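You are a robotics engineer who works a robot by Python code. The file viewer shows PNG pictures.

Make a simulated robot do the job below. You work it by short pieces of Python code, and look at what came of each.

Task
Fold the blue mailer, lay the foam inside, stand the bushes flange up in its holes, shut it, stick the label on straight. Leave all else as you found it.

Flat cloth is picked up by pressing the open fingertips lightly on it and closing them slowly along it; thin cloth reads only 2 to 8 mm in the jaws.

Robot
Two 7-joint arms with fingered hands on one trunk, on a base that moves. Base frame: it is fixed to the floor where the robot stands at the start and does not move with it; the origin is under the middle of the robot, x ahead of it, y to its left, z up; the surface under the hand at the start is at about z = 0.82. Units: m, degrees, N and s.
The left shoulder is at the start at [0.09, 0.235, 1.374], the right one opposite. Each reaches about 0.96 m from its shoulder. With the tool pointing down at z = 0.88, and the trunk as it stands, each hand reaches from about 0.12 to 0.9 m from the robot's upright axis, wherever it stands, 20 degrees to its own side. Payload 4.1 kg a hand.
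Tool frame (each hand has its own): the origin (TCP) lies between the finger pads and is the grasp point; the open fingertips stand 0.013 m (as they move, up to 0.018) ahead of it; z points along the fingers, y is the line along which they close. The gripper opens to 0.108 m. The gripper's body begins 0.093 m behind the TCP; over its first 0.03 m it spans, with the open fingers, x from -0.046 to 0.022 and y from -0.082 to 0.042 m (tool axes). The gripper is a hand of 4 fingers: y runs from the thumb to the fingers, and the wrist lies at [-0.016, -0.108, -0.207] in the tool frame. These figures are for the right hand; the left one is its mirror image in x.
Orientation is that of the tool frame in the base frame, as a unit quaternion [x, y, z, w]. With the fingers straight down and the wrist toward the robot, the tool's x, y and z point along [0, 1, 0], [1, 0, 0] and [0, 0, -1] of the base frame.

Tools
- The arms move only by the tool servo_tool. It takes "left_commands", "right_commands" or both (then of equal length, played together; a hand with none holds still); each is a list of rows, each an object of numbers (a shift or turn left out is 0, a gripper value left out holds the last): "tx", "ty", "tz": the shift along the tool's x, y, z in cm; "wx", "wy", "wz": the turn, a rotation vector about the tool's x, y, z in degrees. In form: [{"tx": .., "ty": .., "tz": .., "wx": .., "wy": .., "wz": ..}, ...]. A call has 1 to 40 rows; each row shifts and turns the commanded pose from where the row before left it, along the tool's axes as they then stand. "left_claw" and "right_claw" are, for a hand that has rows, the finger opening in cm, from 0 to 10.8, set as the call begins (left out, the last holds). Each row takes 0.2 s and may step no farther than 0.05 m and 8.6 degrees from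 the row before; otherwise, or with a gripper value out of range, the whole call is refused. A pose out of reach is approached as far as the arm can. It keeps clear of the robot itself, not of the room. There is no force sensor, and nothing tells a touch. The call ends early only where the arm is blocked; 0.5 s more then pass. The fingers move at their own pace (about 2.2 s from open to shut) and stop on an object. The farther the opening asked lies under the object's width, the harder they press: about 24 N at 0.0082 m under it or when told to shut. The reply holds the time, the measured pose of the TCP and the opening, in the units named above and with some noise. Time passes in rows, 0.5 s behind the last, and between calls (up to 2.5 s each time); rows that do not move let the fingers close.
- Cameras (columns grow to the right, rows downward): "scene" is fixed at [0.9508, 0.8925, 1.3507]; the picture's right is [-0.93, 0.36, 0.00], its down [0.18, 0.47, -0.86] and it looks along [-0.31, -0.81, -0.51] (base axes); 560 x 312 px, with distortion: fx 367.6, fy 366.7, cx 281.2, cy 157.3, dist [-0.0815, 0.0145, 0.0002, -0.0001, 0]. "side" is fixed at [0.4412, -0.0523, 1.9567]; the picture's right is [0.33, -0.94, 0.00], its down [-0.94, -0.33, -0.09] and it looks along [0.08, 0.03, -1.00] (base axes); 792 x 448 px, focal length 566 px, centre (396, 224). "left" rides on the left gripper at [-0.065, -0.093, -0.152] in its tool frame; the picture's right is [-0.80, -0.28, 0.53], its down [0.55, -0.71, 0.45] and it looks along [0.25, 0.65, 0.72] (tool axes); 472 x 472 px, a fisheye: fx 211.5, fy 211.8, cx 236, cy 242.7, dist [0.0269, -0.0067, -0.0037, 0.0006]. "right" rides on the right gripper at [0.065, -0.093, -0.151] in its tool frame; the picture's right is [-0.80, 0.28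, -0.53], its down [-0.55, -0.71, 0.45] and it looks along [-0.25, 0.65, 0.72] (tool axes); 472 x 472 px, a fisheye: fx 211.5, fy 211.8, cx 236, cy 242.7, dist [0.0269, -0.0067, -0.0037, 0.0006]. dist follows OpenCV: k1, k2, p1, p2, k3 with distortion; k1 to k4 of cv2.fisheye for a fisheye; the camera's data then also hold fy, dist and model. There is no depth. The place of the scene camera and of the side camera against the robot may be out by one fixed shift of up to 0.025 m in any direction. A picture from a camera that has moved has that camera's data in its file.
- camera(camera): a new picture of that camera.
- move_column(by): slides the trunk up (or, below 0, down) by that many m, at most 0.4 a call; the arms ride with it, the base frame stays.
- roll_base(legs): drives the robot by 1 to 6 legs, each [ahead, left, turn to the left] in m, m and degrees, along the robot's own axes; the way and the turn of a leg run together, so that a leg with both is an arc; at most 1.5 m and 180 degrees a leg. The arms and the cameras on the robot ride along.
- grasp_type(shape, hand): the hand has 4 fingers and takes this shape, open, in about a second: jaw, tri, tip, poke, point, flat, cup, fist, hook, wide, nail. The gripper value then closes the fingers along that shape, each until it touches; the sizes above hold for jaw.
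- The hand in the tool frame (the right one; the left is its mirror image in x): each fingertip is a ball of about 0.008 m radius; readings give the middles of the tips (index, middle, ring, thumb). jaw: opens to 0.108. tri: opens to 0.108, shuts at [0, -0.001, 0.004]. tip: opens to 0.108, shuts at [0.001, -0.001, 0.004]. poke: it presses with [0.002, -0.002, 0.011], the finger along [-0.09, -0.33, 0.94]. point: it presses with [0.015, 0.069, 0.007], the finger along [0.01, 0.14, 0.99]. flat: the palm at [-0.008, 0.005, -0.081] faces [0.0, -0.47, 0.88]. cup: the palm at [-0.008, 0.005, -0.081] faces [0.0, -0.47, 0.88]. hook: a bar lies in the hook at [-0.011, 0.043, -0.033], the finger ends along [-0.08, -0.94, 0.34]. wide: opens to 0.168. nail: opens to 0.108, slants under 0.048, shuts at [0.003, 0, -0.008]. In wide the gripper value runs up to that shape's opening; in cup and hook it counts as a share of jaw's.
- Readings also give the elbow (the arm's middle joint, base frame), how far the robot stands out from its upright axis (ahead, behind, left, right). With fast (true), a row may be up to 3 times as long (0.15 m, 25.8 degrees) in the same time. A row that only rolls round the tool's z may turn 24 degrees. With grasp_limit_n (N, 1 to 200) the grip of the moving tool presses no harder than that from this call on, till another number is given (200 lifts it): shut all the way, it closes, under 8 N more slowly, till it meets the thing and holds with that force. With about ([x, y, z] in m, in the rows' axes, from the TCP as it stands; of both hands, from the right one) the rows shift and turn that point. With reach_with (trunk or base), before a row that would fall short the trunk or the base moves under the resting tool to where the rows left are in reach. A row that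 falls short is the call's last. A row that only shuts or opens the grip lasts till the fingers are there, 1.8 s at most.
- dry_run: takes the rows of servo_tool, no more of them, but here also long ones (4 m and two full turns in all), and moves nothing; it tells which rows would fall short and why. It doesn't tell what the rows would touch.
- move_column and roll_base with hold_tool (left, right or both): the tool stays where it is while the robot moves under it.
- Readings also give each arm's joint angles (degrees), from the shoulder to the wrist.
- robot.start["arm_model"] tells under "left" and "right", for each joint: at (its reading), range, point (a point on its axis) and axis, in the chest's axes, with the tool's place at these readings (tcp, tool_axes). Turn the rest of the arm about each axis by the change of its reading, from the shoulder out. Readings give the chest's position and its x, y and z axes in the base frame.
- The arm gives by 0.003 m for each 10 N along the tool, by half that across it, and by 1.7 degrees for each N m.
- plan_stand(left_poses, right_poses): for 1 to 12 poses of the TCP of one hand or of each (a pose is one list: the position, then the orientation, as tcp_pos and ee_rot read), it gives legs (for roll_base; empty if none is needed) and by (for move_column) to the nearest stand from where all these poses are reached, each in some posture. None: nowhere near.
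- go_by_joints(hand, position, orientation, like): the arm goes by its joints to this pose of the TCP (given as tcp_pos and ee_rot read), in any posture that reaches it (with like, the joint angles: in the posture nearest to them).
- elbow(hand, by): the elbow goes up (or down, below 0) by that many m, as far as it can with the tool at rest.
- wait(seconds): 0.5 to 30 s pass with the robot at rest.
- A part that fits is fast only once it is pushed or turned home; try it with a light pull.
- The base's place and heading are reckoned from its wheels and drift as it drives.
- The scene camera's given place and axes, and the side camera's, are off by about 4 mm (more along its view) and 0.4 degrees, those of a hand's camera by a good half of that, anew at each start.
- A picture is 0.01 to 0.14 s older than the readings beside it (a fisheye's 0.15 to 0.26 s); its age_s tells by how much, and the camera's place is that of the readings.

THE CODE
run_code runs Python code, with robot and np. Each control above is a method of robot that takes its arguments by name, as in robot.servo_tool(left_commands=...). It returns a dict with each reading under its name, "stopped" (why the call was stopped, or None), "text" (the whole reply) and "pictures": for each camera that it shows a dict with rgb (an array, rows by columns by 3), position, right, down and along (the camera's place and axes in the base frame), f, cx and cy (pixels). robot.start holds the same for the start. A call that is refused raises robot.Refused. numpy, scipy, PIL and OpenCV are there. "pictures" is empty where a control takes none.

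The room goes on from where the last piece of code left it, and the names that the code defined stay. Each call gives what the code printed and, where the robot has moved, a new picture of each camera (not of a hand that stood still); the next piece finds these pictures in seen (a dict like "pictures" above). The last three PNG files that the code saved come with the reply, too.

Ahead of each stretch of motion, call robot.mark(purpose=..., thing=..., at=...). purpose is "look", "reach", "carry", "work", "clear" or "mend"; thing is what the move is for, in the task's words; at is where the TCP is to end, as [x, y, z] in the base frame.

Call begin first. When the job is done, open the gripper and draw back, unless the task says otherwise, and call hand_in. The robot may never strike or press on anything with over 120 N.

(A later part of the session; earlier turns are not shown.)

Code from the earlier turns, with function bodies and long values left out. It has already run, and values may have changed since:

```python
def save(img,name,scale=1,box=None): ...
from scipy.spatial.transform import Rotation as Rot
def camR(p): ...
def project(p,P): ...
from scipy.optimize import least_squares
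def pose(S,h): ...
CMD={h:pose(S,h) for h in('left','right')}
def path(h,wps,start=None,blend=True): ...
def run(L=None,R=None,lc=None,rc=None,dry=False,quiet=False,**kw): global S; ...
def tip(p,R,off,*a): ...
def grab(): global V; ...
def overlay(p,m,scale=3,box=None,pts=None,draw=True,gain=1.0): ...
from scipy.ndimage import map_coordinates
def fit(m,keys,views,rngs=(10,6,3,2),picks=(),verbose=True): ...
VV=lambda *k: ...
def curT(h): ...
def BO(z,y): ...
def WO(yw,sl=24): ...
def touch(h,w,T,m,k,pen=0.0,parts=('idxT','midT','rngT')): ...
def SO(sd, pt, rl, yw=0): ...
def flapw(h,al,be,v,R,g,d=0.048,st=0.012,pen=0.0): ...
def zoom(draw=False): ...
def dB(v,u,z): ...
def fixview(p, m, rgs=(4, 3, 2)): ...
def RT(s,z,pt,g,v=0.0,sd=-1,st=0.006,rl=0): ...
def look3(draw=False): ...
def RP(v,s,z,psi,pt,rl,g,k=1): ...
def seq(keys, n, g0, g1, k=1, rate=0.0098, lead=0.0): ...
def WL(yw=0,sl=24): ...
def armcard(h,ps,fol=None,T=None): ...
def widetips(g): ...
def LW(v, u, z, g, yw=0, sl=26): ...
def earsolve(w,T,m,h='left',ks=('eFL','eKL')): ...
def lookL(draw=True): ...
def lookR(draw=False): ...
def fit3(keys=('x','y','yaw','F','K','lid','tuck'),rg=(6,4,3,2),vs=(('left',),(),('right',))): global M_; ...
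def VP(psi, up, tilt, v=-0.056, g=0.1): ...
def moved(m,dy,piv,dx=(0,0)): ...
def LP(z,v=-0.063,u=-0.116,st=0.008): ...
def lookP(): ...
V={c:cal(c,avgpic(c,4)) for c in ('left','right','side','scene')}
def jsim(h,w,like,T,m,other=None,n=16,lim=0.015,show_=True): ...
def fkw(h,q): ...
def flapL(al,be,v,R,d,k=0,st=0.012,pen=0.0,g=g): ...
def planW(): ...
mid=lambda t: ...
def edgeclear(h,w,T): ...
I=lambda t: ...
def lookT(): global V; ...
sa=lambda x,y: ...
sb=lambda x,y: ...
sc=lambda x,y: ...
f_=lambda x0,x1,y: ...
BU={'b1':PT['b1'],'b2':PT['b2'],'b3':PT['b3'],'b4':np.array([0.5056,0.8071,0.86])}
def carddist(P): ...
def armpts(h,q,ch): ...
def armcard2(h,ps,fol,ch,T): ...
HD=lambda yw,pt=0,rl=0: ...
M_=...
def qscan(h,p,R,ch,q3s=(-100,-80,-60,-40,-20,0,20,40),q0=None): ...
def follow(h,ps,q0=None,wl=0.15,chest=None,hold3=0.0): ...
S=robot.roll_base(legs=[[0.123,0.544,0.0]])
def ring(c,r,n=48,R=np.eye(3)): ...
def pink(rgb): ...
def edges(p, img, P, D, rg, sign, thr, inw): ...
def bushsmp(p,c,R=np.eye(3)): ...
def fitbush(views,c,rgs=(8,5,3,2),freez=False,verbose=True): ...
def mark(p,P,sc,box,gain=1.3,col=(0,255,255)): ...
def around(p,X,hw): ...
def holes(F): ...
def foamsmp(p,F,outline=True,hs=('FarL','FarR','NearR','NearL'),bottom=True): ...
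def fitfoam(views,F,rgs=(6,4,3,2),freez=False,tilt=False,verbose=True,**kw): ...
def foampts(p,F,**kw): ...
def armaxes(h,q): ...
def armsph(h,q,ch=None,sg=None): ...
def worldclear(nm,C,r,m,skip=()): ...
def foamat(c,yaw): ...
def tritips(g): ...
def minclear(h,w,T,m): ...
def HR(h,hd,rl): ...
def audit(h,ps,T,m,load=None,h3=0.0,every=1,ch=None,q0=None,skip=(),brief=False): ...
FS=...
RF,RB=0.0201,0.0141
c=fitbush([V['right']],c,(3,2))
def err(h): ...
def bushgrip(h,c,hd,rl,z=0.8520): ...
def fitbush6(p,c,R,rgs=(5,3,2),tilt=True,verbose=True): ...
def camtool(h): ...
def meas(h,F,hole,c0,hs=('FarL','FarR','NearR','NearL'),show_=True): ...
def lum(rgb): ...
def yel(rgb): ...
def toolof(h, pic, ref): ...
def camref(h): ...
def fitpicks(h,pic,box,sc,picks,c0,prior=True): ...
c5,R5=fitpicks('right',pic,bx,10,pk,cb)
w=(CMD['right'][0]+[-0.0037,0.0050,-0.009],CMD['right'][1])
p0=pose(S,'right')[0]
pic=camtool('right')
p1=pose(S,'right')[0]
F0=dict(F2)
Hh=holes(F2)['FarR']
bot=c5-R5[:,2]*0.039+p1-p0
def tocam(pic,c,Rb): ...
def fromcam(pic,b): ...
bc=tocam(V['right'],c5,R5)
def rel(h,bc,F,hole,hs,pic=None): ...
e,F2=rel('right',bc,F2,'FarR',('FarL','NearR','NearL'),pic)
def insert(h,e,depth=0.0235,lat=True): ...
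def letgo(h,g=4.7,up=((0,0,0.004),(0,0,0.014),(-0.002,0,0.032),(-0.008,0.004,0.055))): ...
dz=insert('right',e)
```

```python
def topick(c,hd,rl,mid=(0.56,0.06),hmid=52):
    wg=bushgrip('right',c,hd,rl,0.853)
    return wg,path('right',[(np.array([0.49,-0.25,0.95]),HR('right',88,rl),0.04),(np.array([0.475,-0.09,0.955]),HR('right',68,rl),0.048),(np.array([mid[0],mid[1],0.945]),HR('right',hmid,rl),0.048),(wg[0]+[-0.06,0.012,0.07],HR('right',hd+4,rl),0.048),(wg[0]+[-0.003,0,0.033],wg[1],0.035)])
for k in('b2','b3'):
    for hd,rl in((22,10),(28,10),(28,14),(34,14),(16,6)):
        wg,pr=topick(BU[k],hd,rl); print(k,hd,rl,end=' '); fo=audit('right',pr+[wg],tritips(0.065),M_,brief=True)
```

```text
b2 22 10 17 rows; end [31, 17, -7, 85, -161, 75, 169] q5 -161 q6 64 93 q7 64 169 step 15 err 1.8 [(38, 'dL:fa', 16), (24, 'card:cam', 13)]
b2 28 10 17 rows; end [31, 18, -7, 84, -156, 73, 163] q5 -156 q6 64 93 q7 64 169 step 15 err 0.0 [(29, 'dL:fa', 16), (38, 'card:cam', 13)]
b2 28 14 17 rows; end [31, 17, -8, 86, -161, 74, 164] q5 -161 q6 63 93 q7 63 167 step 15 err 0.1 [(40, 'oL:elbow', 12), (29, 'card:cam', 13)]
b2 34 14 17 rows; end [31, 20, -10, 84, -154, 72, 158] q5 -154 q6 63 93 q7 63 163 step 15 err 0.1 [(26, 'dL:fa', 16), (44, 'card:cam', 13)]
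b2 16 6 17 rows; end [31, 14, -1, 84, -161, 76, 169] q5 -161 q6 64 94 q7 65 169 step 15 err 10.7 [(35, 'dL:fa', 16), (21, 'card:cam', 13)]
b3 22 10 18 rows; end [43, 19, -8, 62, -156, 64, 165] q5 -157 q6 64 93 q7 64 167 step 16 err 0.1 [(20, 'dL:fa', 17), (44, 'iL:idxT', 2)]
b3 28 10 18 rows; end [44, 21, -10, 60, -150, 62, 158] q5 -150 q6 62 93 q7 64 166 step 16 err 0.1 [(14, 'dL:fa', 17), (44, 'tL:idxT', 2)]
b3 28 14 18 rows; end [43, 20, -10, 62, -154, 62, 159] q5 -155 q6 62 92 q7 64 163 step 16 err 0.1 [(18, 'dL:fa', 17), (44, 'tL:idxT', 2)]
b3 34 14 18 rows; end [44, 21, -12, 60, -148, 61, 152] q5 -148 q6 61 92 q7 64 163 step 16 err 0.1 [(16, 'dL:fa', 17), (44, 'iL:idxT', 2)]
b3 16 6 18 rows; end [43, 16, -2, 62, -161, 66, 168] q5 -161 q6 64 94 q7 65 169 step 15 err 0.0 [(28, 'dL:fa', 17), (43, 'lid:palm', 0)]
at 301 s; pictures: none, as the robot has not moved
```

```python
def reach(k,hd,rl):
    global c,wg
    wg,pr=topick(BU[k],hd,rl,mid=(0.56,0.052)); fo=audit('right',pr+[wg],tritips(0.065),M_,brief=True); d=run(R=pr,dry=True)
    if 'every row' in d['text']:
        robot.mark(purpose='reach',thing='bush',at=wg[0].tolist()); run(R=pr,rc=6.2); grab(); V['right']=camtool('right')
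        c=fitbush([V['right']],BU[k],(6,4,3,2)); c=fitbush([V['right']],c,(3,2),freez=True); print(BU[k],worldclear(*armsph('right',S['right_joint angles']),M_))
        save(mark(V['right'],bushsmp(V['right'],c)[0],6,(160,220,300,380)),'a.png'); save(overlay(V['side'],M_,4,(380,130,680,375),gain=1.3,draw=False),'b.png')
def yel(rgb):
    a=rgb.astype(float); return np.clip((a[...,0]-a[...,2])/(a[...,0]+12)/0.55,0,1)
reach('b2',28,10); m=fit(M_,['x','y','yaw','F','K','lid','tuck'],VV('side','scene'),(4,3,2))
```

```text
16 rows; end [31, 18, -7, 84, -156, 73, 163] q5 -156 q6 64 93 q7 64 169 step 16 err 0.1 [(29, 'dL:fa', 15), (39, 'card:cam', 12)]
every row is in reach
right fingertips at the last pose, as now bent (base frame): [[0.8, 0.11, 0.884], [0.81, 0.093, 0.889], [0.778, 0.07, 0.955], [0.751, 0.07, 0.888]]
right tcp [0.7763 0.0879 0.8909] err mm [-0.4 -0.8  1. ] deg 0.4 gap 0.0595 q [34, 23, -12, 88, -152, 77, 170] elbow [ 0.4  -0.11  0.99]
[0.7819 0.0872 0.861 ] [57] med 0.38 mean 0.30
[0.7843 0.0865 0.8577] [57] med 0.13 mean -0.03
[0.7791591  0.08758591 0.86104036] dL:fa 31
{'x': 0.5138, 'y': -0.2941, 'yaw': 4.6, 'F': 90.3, 'K': 85.8, 'lid': 2.6, 'tuck': 0.8} n [308, 211] med 0.5
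at 304 s; pictures: scene, right, side, a.png, b.png
```

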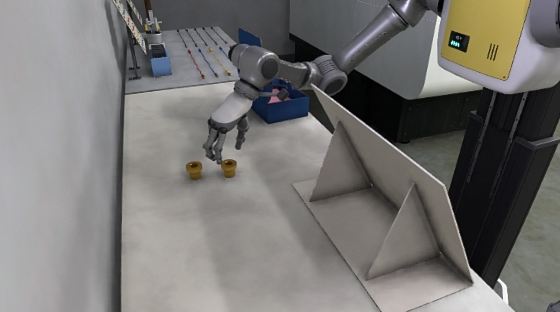

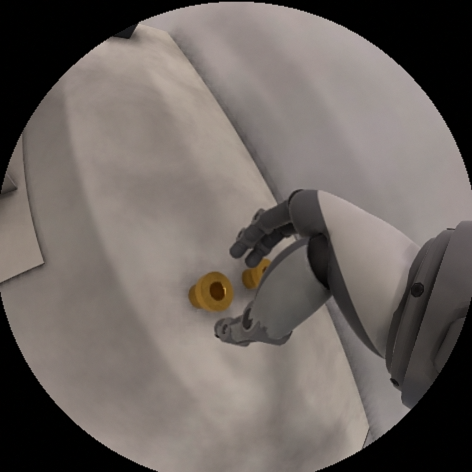

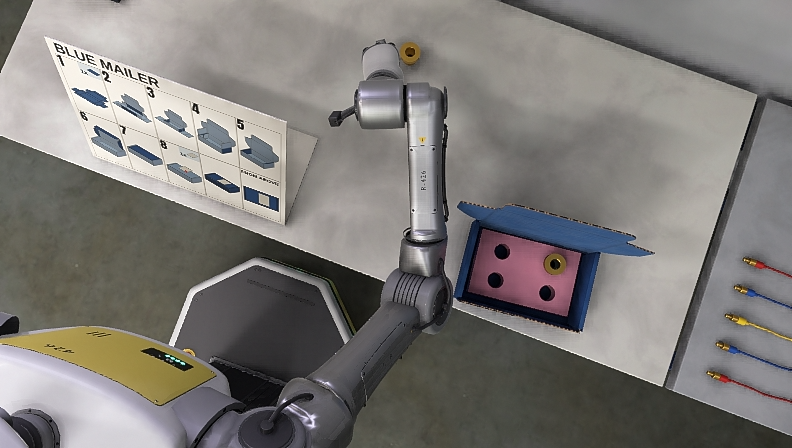

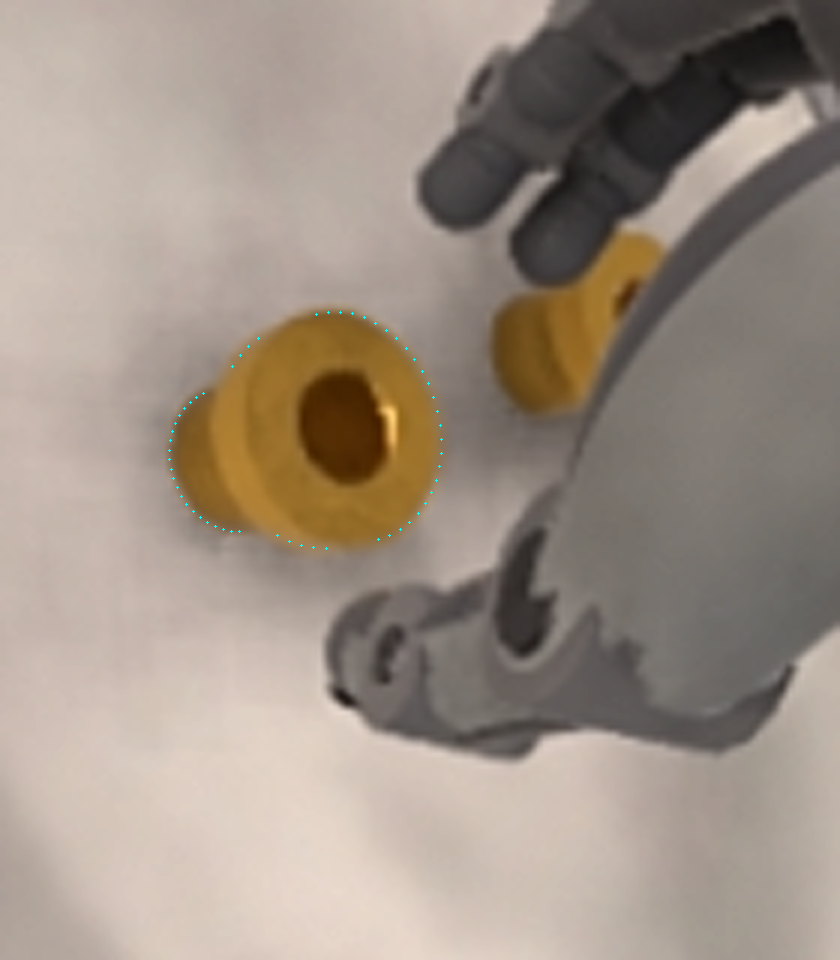

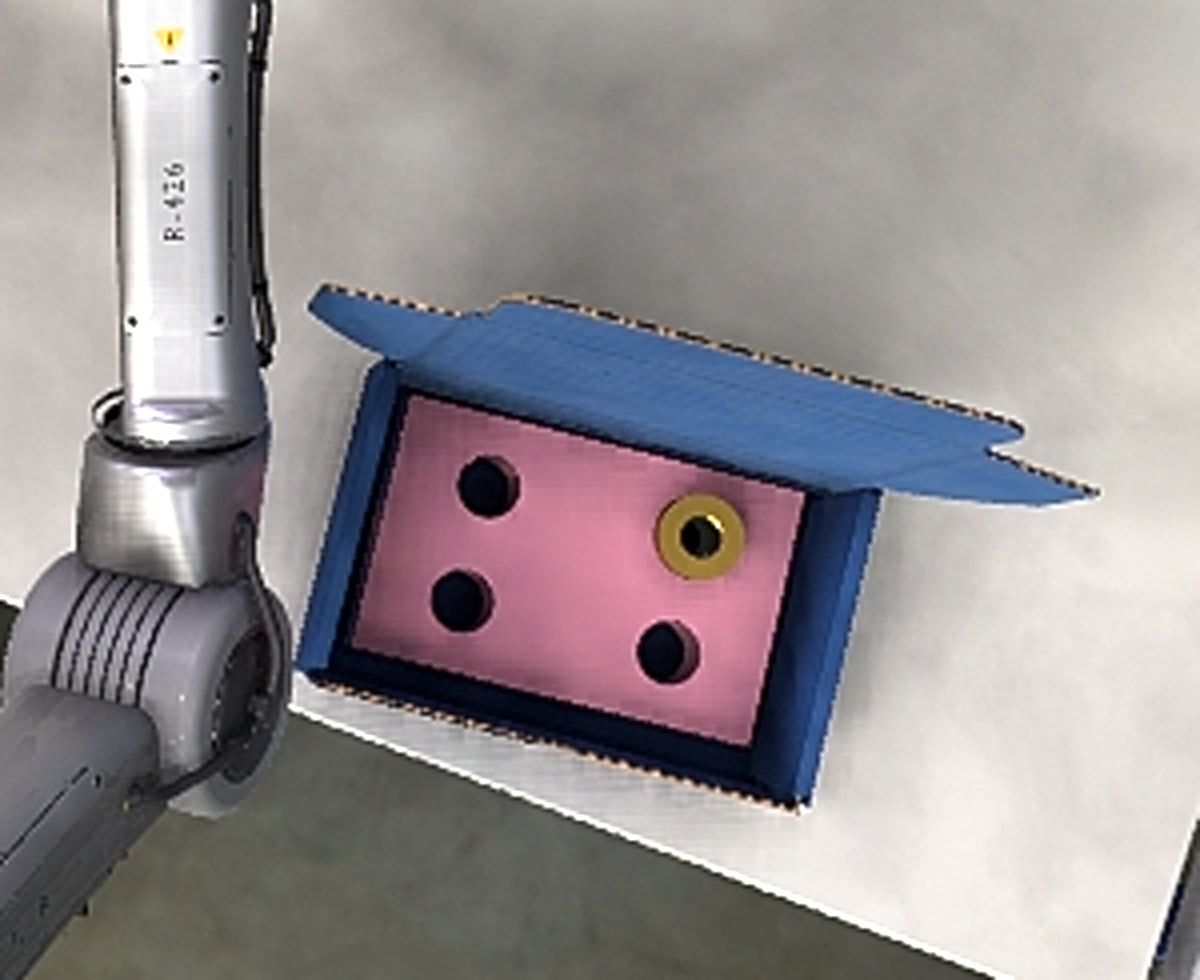

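```python
def pick(c,h='right'):
    R=CMD[h][1]; w=(c-[0,0,0.006]-R@np.array([0,0,0.002])-0.6*err(h)-[0,0,0.0005],R)
    pr=path(h,[(w[0]+[0,0,0.018],R,0.02),w+(0.01,)]); robot.mark(purpose='reach',thing='bush',at=w[0].tolist())
    run(R=pr); pic=camtool(h); c3=fitbush([pic],c,(4,3,2)); c3=fitbush([pic],c3,(3,2),freez=True); p,Rm=pose(S,h); g_=Rm.T@(c3-[0,0,0.006]-p); print('in tool',np.round(g_,4))
    if abs(g_[2]-0.002)>0.004 or np.abs(g_[:2]).max()>0.005: return None
    run(R=[w]*4,rc=0.0,grasp_limit_n=13); print(S['right_fingertips'])
    if not 0.030<S['right_finger_gap']<0.046: return None
    robot.mark(purpose='carry',thing='bush',at=(w[0]+[-0.005,0,0.042]).tolist())
    run(R=[(w[0]+d,R) for d in np.array([(0,0,0.006),(0,0,0.02),(-0.006,0,0.042)])]); print(S['right_fingertips'])
    pic=camtool(h); V[h]=pic; p,Rm=pose(S,h); bx=(190,245,280,335); save(overlay(pic,M_,10,bx,gain=1.4,draw=False),'a.png'); return p+Rm@g_+[0,0,0.006]
c6=pick(c)
def fitbush7(h,pic,c,rgs=(4,3,2)):
    p,R=pose(S,h); T=np.array(S[h+'_fingertips']); mid=np.array([(T[0,0]+T[1,0])/2,((T[0,1]+T[1,1])/2+T[3,1])/2+0.0008]); c=np.array(c,float); Rb=np.eye(3); yl=yel(pic['rgb']); a=pic['rgb'].astype(float).mean(2)
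    for rg in rgs:
        P,D=bushsmp(pic,c,Rb); ok,t,n=edges(pic,yl,P,D,rg,1,0.3,c-Rb[:,2]*0.012)
        q=t+2.5*n; bg=map_coordinates(a,[q[:,1],q[:,0]],order=1); P2=project(pic,P); th=project(pic,p+R@T[3]); ok&=np.linalg.norm(P2-th,axis=1)>17
        L=(P[ok]-c)@Rb; t=t[ok]; n=n[ok]; up=lambda x:(c+x[:3]*1e-3,Rot.from_rotvec(np.radians([x[3],x[4],0])).as_matrix()@Rb)
        def rs(x):
            c2,R2=up(x); g_=R.T@(c2-R2[:,2]*0.006-p); return np.concatenate([np.sum((project(pic,c2+L@R2.T)-t)*n,1),(g_[:2]-mid)*1e3*0.4,np.degrees(R2[:2,2])*0.08])
        s=least_squares(rs,np.zeros(5),loss='soft_l1',f_scale=0.4); c,Rb=up(s.x)
    print('top',np.round(c,4),'axis',np.round(Rb[:,2],3),'grip in tool',np.round(R.T@(c-Rb[:,2]*0.006-p),4),len(t),'med %.2f'%np.median(np.abs(s.fun))); return c,Rb
if c6 is not None:
    c7,R7=fitbush7('right',V['right'],c6); save(mark(V['right'],bushsmp(V['right'],c7,R7)[0],10,(190,245,280,335),gain=1.4),'a.png')
```

```text
right tcp [0.7859 0.0868 0.8536] err mm [ 1.5 -0.5  1. ] deg 0.3 gap 0.0595 q [33, 22, -12, 83, -154, 71, 168] elbow [ 0.39 -0.1   0.98]
[0.7812 0.0869 0.8577] [57] med 0.40 mean -0.50
[0.7788 0.0876 0.8607] [57] med 0.13 mean -0.06
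in tool [ 0.0037 -0.0059 -0.0018]
at 306 s; pictures: scene, right, side
```

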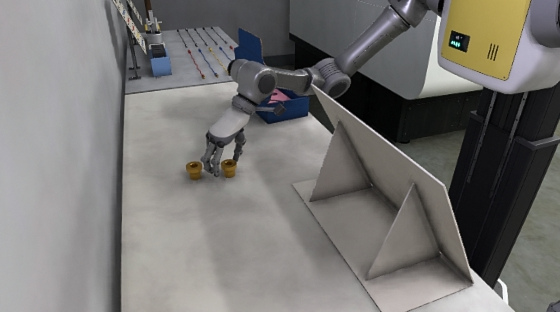

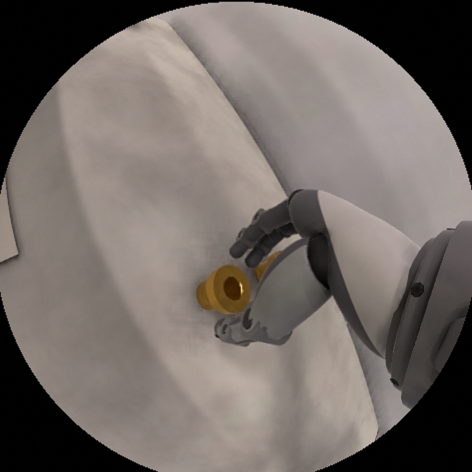

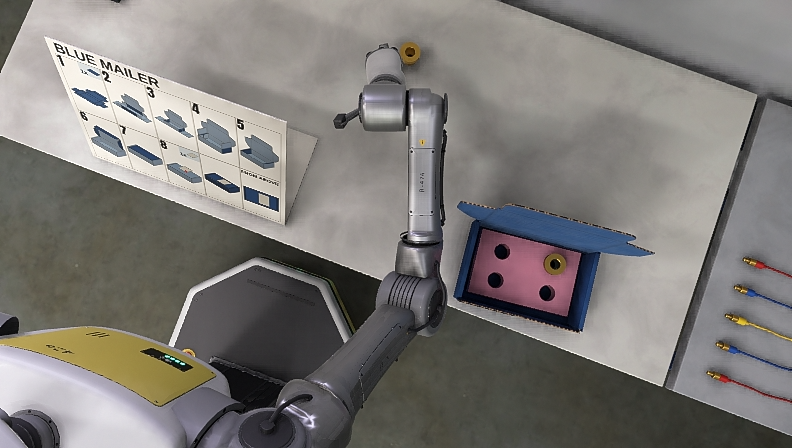

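```python
def closelift(w,h='right'):
    R=w[1]; run(R=[w]*5,rc=0.0,grasp_limit_n=13); print(S['right_fingertips'])
    if not 0.030<S['right_finger_gap']<0.046: return None
    robot.mark(purpose='carry',thing='bush',at=(w[0]+[-0.005,0,0.042]).tolist())
    run(R=[(w[0]+d,R) for d in np.array([(0,0,0.006),(0,0,0.02),(-0.006,0,0.042)])]); print(S['right_fingertips'])
    pic=camtool(h); V[h]=pic; p,Rm=pose(S,h); c7,R7=fitbush7('right',pic,p+[0,0,0.005],(6,4,3,2)); save(mark(pic,bushsmp(pic,c7,R7)[0],10,(190,245,280,335),gain=1.4),'a.png'); return c7,R7
o=closelift((CMD['right'][0]+[-0.0055,0.0008,0.0005],CMD['right'][1]))
```

```text
right tcp [0.7804 0.0876 0.8544] err mm [ 1.5 -0.5  1.3] deg 0.3 gap 0.0355 q [32, 22, -12, 85, -154, 72, 168] elbow [ 0.38 -0.1   0.98]
[[0.0089, 0.0239, 0.0039], [-0.0099, 0.0192, 0.0058], [-0.0276, -0.0083, -0.0597], [-0.0036, -0.0314, 0.0029]]
right tcp [0.7735 0.0861 0.8959] err mm [ 0.6 -2.   0.8] deg 0.4 gap 0.0308 q [34, 23, -11, 90, -153, 78, 170] elbow [ 0.39 -0.11  0.99]
[[0.0099, 0.0223, 0.005], [-0.0086, 0.0197, 0.0042], [-0.0269, -0.0066, -0.0697], [-0.0019, -0.0281, 0.0028]]
top [0.7736 0.089  0.8989] axis [0.036 0.08  0.996] grip in tool [0.0027 0.001  0.0025] 47 med 0.26
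at 309 s; pictures: scene, right, side, a.png
```

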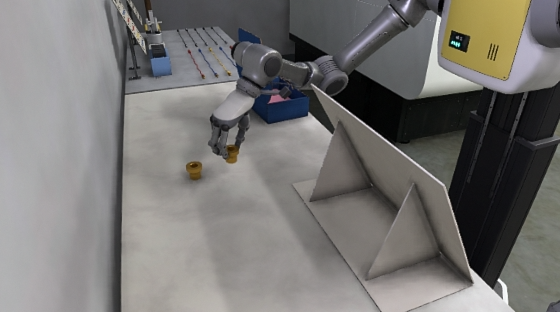

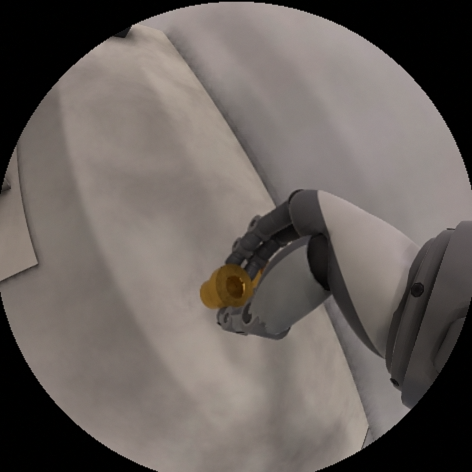

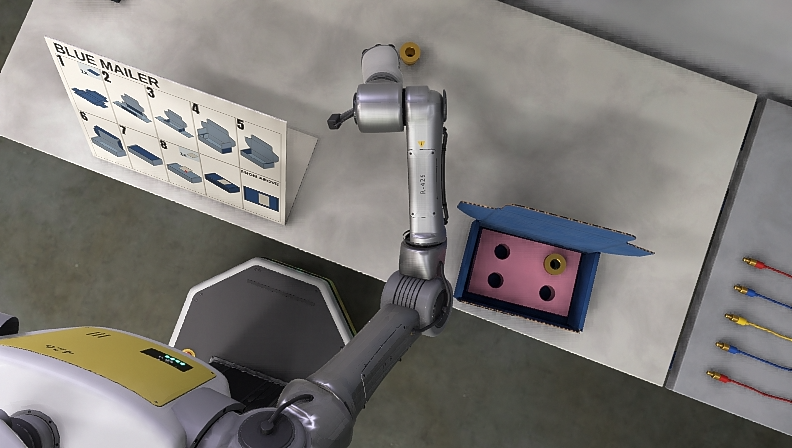

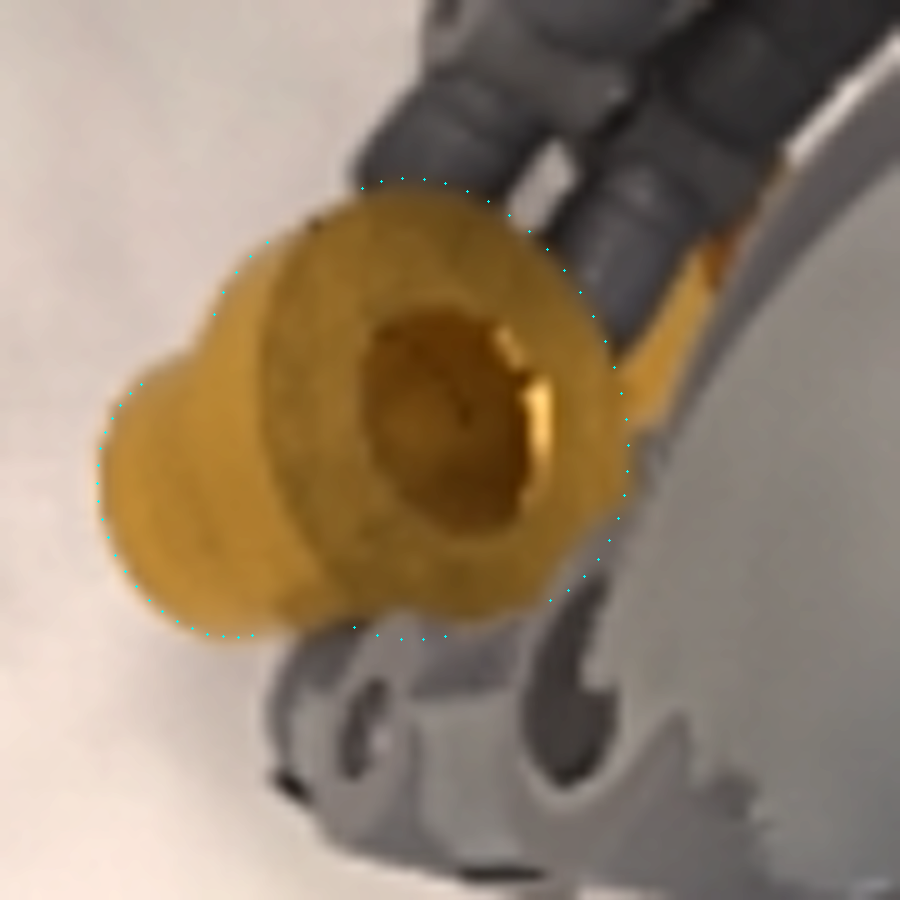

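```python
pk={(0,RF):[(258,380),(270,300),(310,228),(365,190),(420,187),(500,210),(560,265),(600,335),(628,420),(625,490),(275,480),(320,560),(370,610)],(-0.039,RB):[(145,378),(108,425),(99,480),(110,545),(150,605),(205,638),(250,642)],(-0.0115,RF):[(200,345),(225,285),(270,243)]}
pic=V['right']; c7,R7=fitpicks('right',pic,(190,245,280,335),10,pk,o[0]); fitpicks('right',pic,(190,245,280,335),10,pk,o[0],prior=False); bc=tocam(pic,c7,R7)
def toplace(hole,hd,rl,c7,R7,far=True,gap=0.007,off=np.zeros(3)):
    p,R=pose(S,'right'); ax=R.T@R7[:,2]; bot=R.T@(c7-R7[:,2]*0.039-p); Rp=HR('right',hd,rl)
    rv=np.cross(Rp@ax,[0,0,1]); Rp=Rot.from_rotvec(rv*0.7).as_matrix()@Rp
    wh=tip(holes(FS)[hole]+off+[0,0,gap],Rp,bot)
    W2=[(np.array([0.72,0.075,0.925]),HR('right',34,10),0.04),(np.array([0.56,0.05,0.95]),HR('right',52,10),0.048),(np.array([0.48,-0.07,0.958]),HR('right',62,10),0.048),(np.array([0.48,-0.21,0.955]),HR('right',(62+hd)/2,rl),0.048),(wh[0]+[-0.003,0.012,0.045],Rp,0.04),wh+(0.016,)]
    pr=path('right',W2); fo=audit('right',pr,tritips(0.036),M_,bot[None],brief=True); print(minclear('right',(wh[0]-[0,0,0.03],Rp),tritips(0.044),M_)); d=run(R=pr,dry=True)
    if 'every row' in d['text']:
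        robot.mark(purpose='carry',thing='bush',at=wh[0].tolist()); run(R=pr); return True
if toplace('NearR',68,10,c7,R7,off=np.array([-0.004,0.003,0.001])):
    F0=dict(FS); F0['c']=FS['c']+[-0.004,0.003,0.001]; e,F2=rel('right',bc,F0,'NearR',('FarL','NearL'))
    save(overlay(camtool('right'),M_,4,(110,170,330,400),gain=1.6,draw=False),'b.png')
```

```text
top [0.769  0.0888 0.9015] axis [-0.051  0.065  0.997] bottom [0.771  0.0863 0.8626] grip in tool [ 0.004  -0.0026 -0.0003] rms 0.38
top [0.7686 0.0889 0.9019] axis [-0.052  0.065  0.997] bottom [0.7707 0.0864 0.863 ] grip in tool [ 0.0042 -0.0029 -0.0008] rms 0.27
17 rows; end [-6, 62, 14, 72, -81, 85, 83] q5 -149 q6 82 92 q7 83 166 step 9 err 0.0 [(38, 'dL:fa', 0), (32, 'iR:thbT', 16), (31, 'oL:load', 9)]
(np.float64(0.026898516778031033), 'iR:thbT')
every row is in reach
right fingertips at the last pose, as now bent (base frame): [[0.497, -0.322, 0.89], [0.514, -0.331, 0.893], [0.512, -0.357, 0.969], [0.489, -0.372, 0.894]]
right tcp [ 0.4965 -0.3478  0.8964] err mm [-1.  -2.2  1.3] deg 0.1 gap 0.0308 q [-6, 58, 21, 74, -87, 90, 84] elbow [ 0.14 -0.32  1.06]
[ 0.5172 -0.2935  0.8543] yaw 5.22 up [0. 0. 1.] 43 med 0.15 mean 0.05
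bottom-hole mm [1.4 0.2 8.5] axis [-0.022  0.006  1.   ]
at 313 s; pictures: scene, right, side, a.png, b.png
```

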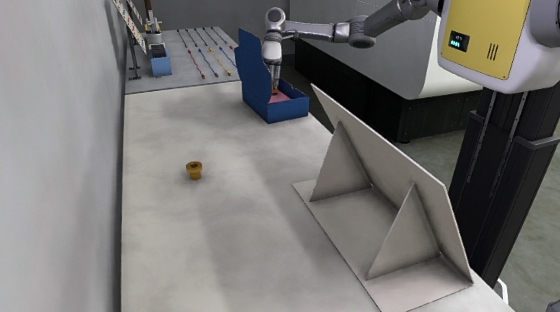

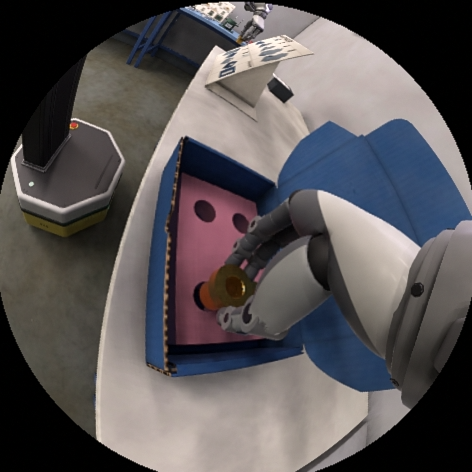

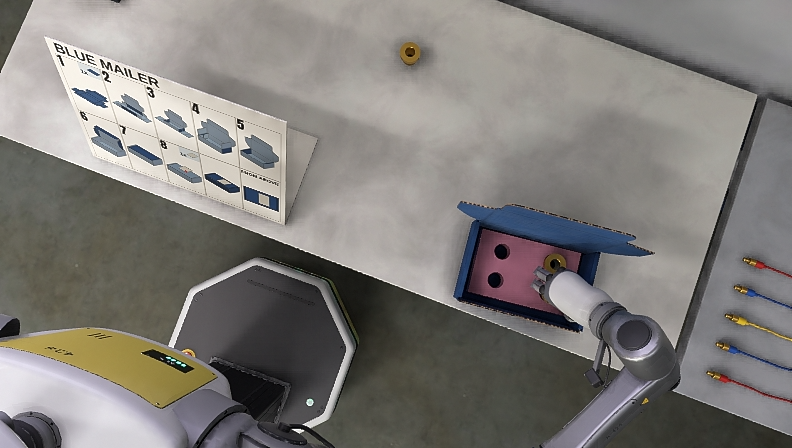

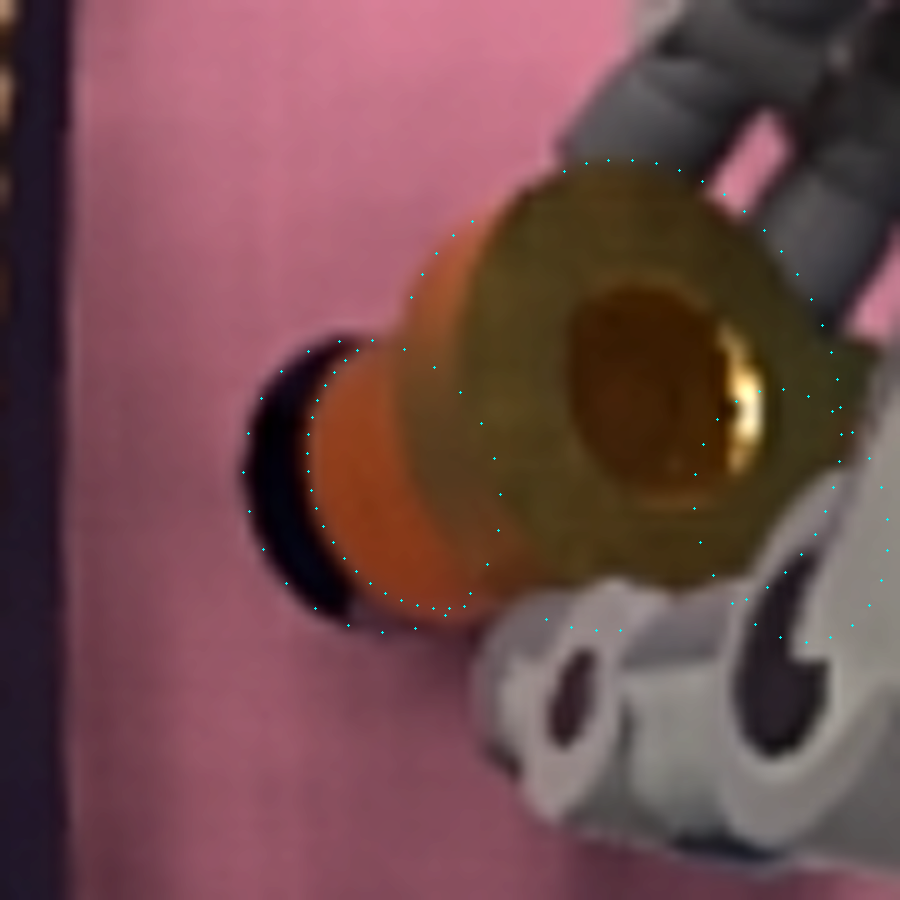

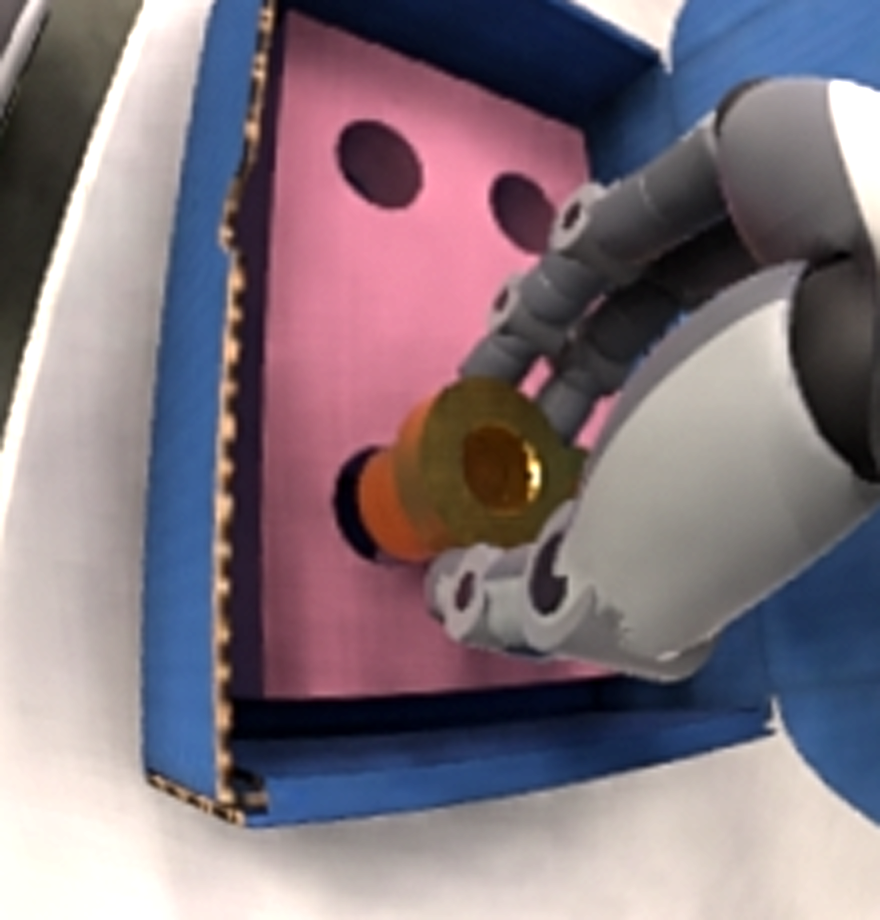

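```python
dz=insert('right',np.array([0.0016,-0.0008,0.0085]),depth=0.021)
if dz<0.005: letgo('right',4.6)
grab(); save(overlay(V['right'],M_,4,(110,170,330,400),gain=1.6,draw=False),'a.png')
```

```text
right tcp [ 0.4956 -0.3453  0.8674] err mm [-0.3 -0.5  1.8] deg 0.1 gap 0.0305 q [-6, 56, 19, 72, -88, 88, 82] elbow [ 0.14 -0.31  1.06]
short by mm 0.5
right tcp [ 0.4879 -0.3417  0.9229] err mm [ 0.  -0.9  2.3] deg 0.2 gap 0.047 q [-8, 59, 23, 78, -86, 91, 87] elbow [ 0.13 -0.32  1.08]
at 318 s; pictures: scene, right, side, a.png
```

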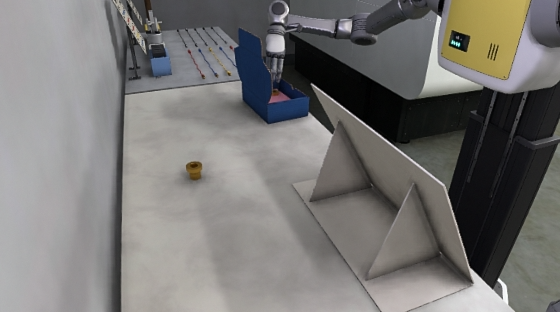

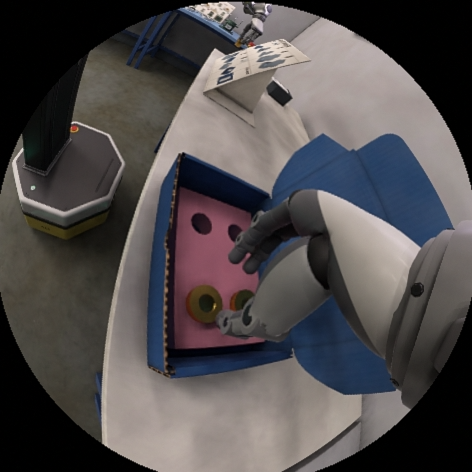

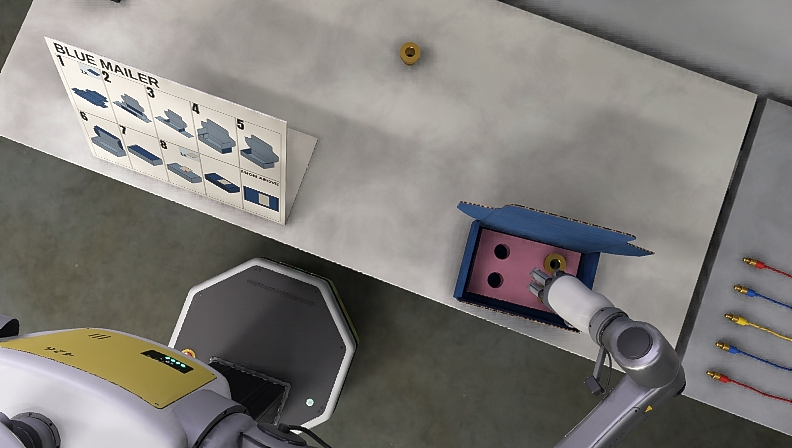

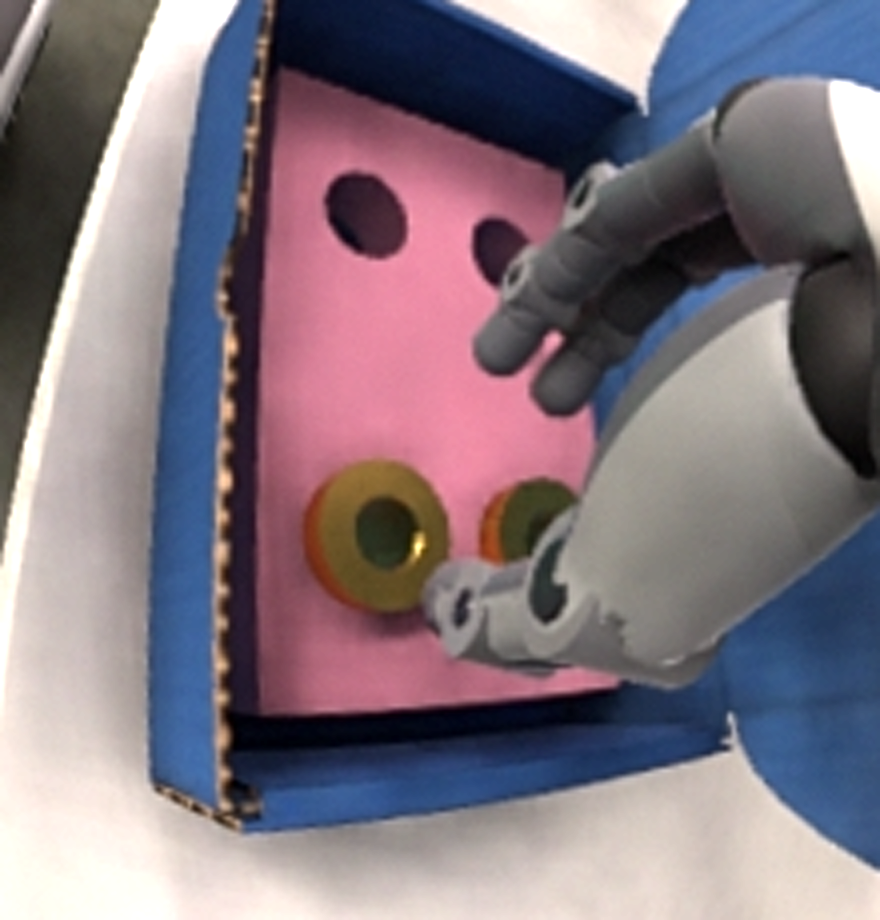

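```python
def topick(c,hd,rl,mid=(0.56,0.06),hmid=52):
    wg=bushgrip('right',c,hd,rl,0.853)
    return wg,path('right',[(np.array([0.48,-0.26,0.953]),HR('right',66,rl),0.04),(np.array([0.475,-0.09,0.958]),HR('right',62,rl),0.048),(np.array([mid[0],mid[1],0.95]),HR('right',hmid,rl),0.048),(np.array([0.72,0.075,0.94]),HR('right',hd+14,rl),0.048),(wg[0]+[-0.04,0.008,0.06],HR('right',hd+3,rl),0.045),(wg[0]+[-0.003,0,0.033],wg[1],0.03)])
wg,pr=topick(BU['b3'],21,8,mid=(0.56,0.052)); fo=audit('right',pr+[wg],tritips(0.065),M_,every=2)
def armtable(h,fo,ch=None):
    o=[]
    for q in fo:
        nm,C,r=armsph(h,q[0],ch); d=np.hypot(np.maximum(0.4105+0.021*C[:,1]-C[:,0],0),np.maximum(C[:,2]-0.821,0))-r; o.append(int(d.min()*1e3))
    return min(o)
print(armtable('right',fo))
```

```text
0 [ 0.484 -0.305  0.935] [-10, 59, 23, 85, -85, 88, 94] e0 | tuck:wr 131 | F:thbT 41
2 [ 0.479 -0.225  0.954] [-13, 59, 21, 101, -86, 82, 108] e0 | tuck:wr 132 | tL:idxT 47
4 [ 0.476 -0.132  0.957] [-11, 59, 15, 116, -92, 76, 126] e0 | tuck:wr 114 | oL:thbT 54
6 [ 0.502 -0.046  0.956] [0, 55, 4, 123, -105, 76, 145] e0 | tuck:wr 77 | dL:rngT 81
8 [0.549 0.034 0.951] [14, 44, -6, 123, -120, 83, 160] e0 | tuck:wr 72 | card:idx 90
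10 [0.632 0.062 0.946] [23, 34, -8, 113, -132, 87, 164] e0 | oL:elbow 56 | card:palm 91
12 [0.724 0.075 0.939] [31, 26, -7, 99, -144, 86, 165] e0 | oL:elbow 37 | card:cam 74
14 [0.809 0.075 0.921] [39, 21, -5, 81, -153, 79, 166] e0 | dL:fa 28 | card:cam 91
16 [0.864 0.067 0.89 ] [44, 19, -5, 65, -156, 69, 166] e0 | dL:fa 25 | card:cam 144
17 [0.867 0.067 0.857] [43, 18, -6, 61, -156, 65, 165] e0 | dL:fa 19 | card:cam 159
86
at 318 s; pictures: none, as the robot has not moved
```

```python
reach('b3',21,8); c_fix=fitbush([V['right']],BU['b3'],(4,3,2))
```

```text
18 rows; end [43, 18, -6, 61, -156, 65, 165] q5 -156 q6 65 88 q7 94 166 step 10 err 0.0 [(19, 'dL:fa', 17), (41, 'F:thbT', 0)]
every row is in reach
right fingertips at the last pose, as now bent (base frame): [[0.89, 0.085, 0.886], [0.896, 0.067, 0.889], [0.863, 0.046, 0.954], [0.836, 0.052, 0.889]]
right tcp [0.8641 0.0664 0.892 ] err mm [ 0.5 -0.4  2. ] deg 0.3 gap 0.0596 q [44, 21, -8, 67, -154, 70, 168] elbow [ 0.45 -0.08  1.03]
[0.8652 0.0646 0.8606] [54] med 0.13 mean -0.06
[0.865  0.0647 0.861 ] [54] med 0.14 mean -0.03
[0.8658344  0.06589933 0.86063874] dL:fa 26
[0.8652 0.0646 0.8606] [54] med 0.13 mean -0.06
at 322 s; pictures: scene, right, side, a.png, b.png
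```

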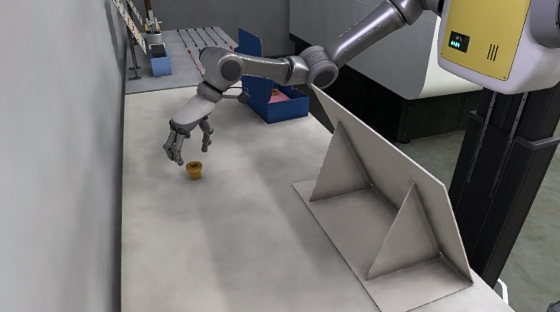

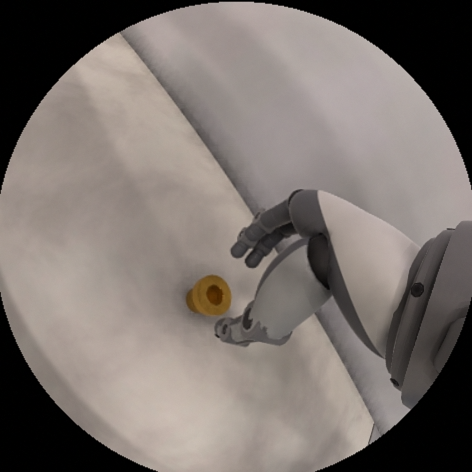

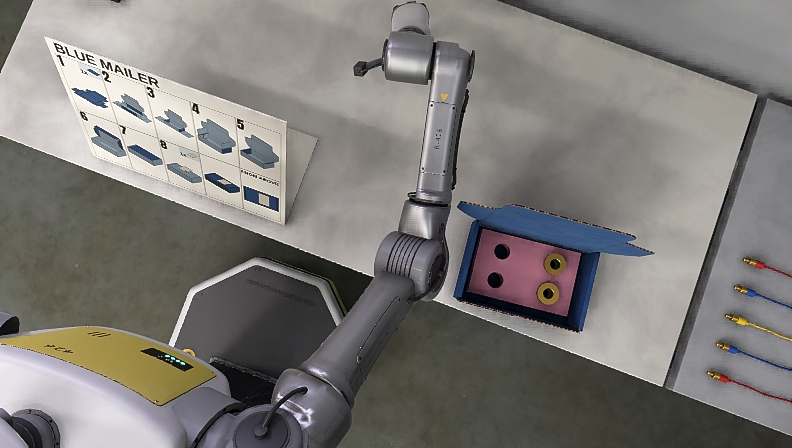

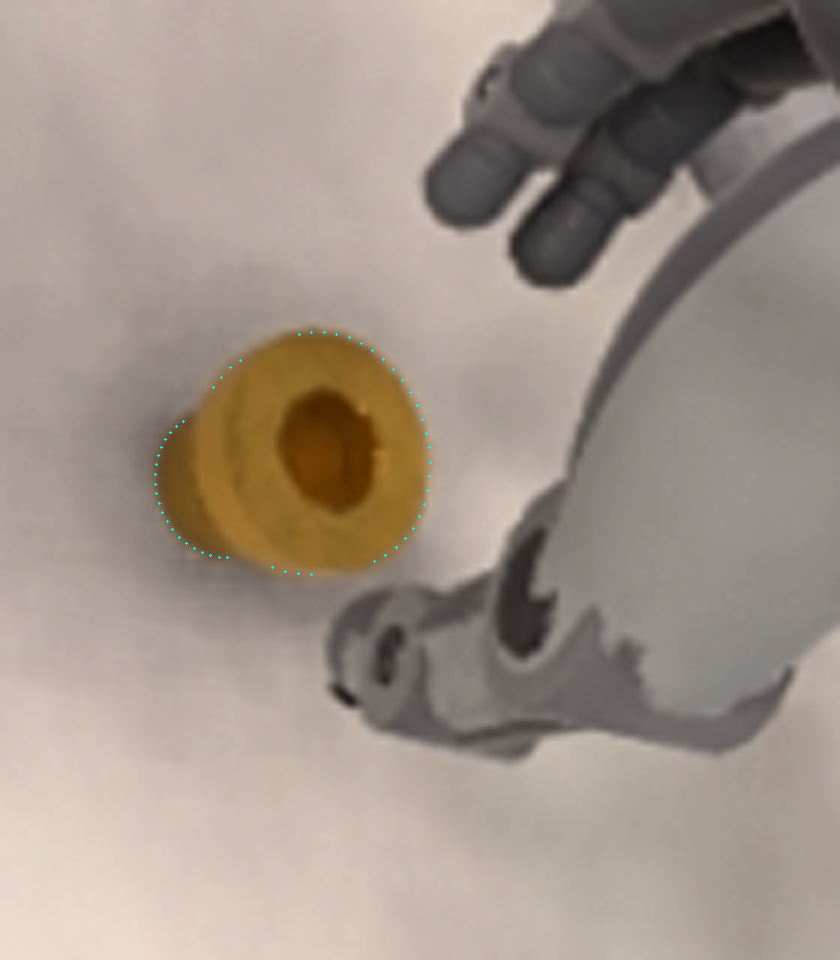

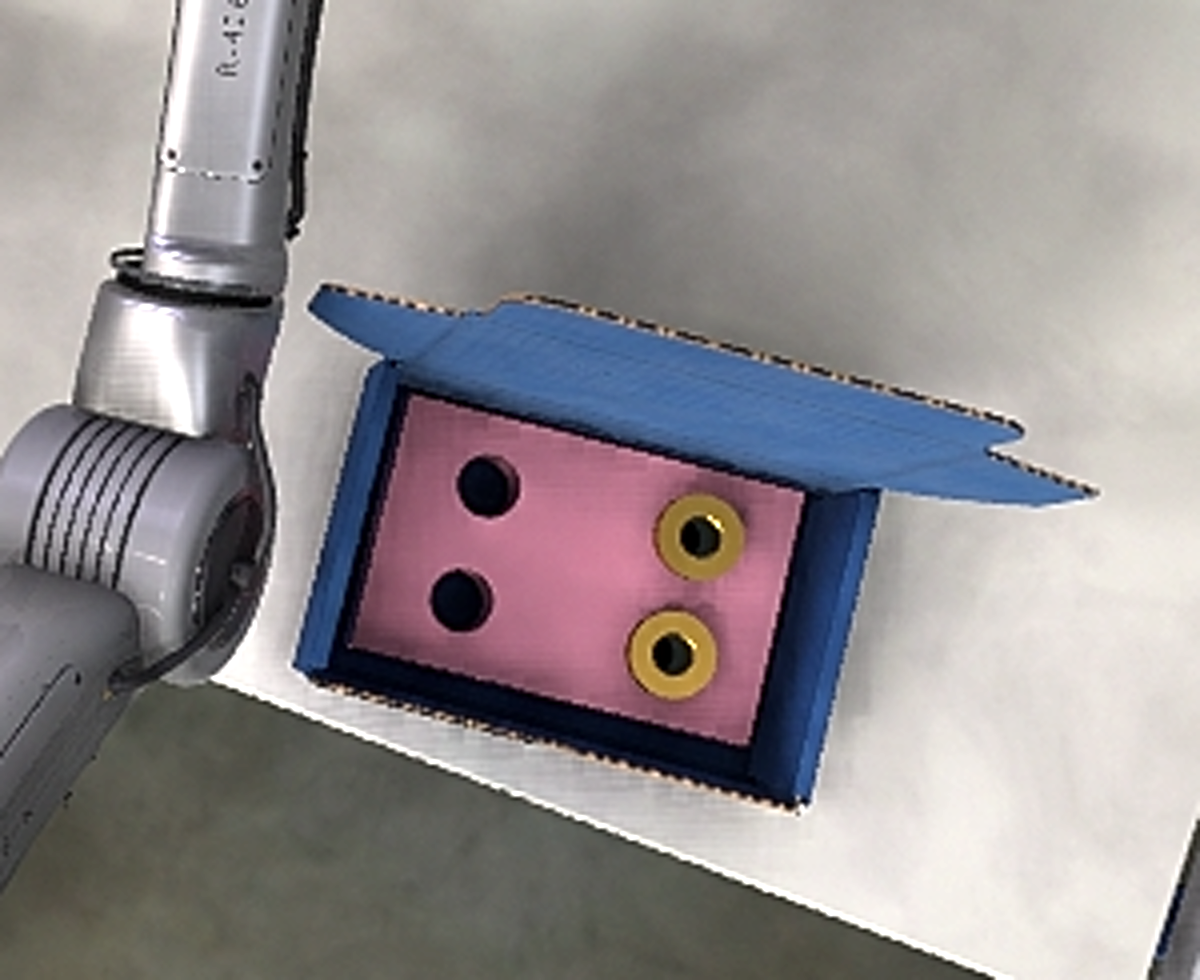

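```python
R=CMD['right'][1]; w=(c-[0,0,0.006]-R@np.array([0,0,0.001])-0.6*err('right')-[0.0005,0,0.0005],R)
pr=path('right',[(w[0]+[0,0,0.018],R,0.02),w+(0.01,)]); robot.mark(purpose='reach',thing='bush',at=w[0].tolist()); run(R=pr)
o=closelift(w)
```

```text
right tcp [0.8646 0.0641 0.8558] err mm [ 0.5 -0.9  1.6] deg 0.3 gap 0.0596 q [43, 20, -8, 63, -155, 65, 166] elbow [ 0.44 -0.07  1.02]
right tcp [0.8647 0.064  0.856 ] err mm [ 0.6 -1.   1.8] deg 0.3 gap 0.033 q [43, 20, -8, 63, -155, 65, 166] elbow [ 0.44 -0.07  1.02]
[[0.01, 0.0238, 0.0038], [-0.009, 0.0216, 0.0043], [-0.0273, -0.0035, -0.0718], [-0.0022, -0.0251, 0.0039]]
right tcp [0.8585 0.062  0.8981] err mm [ 0.4 -3.   1.9] deg 0.4 gap 0.0326 q [44, 21, -8, 69, -154, 71, 168] elbow [ 0.44 -0.08  1.03]
[[0.01, 0.0238, 0.0038], [-0.0099, 0.0229, 0.0035], [-0.0273, -0.0035, -0.0718], [-0.0022, -0.0251, 0.0039]]
top [0.8623 0.0662 0.8986] axis [0.048 0.051 0.998] grip in tool [0.0032 0.0046 0.0051] 49 med 0.26
at 327 s; pictures: scene, right, side, a.png
```

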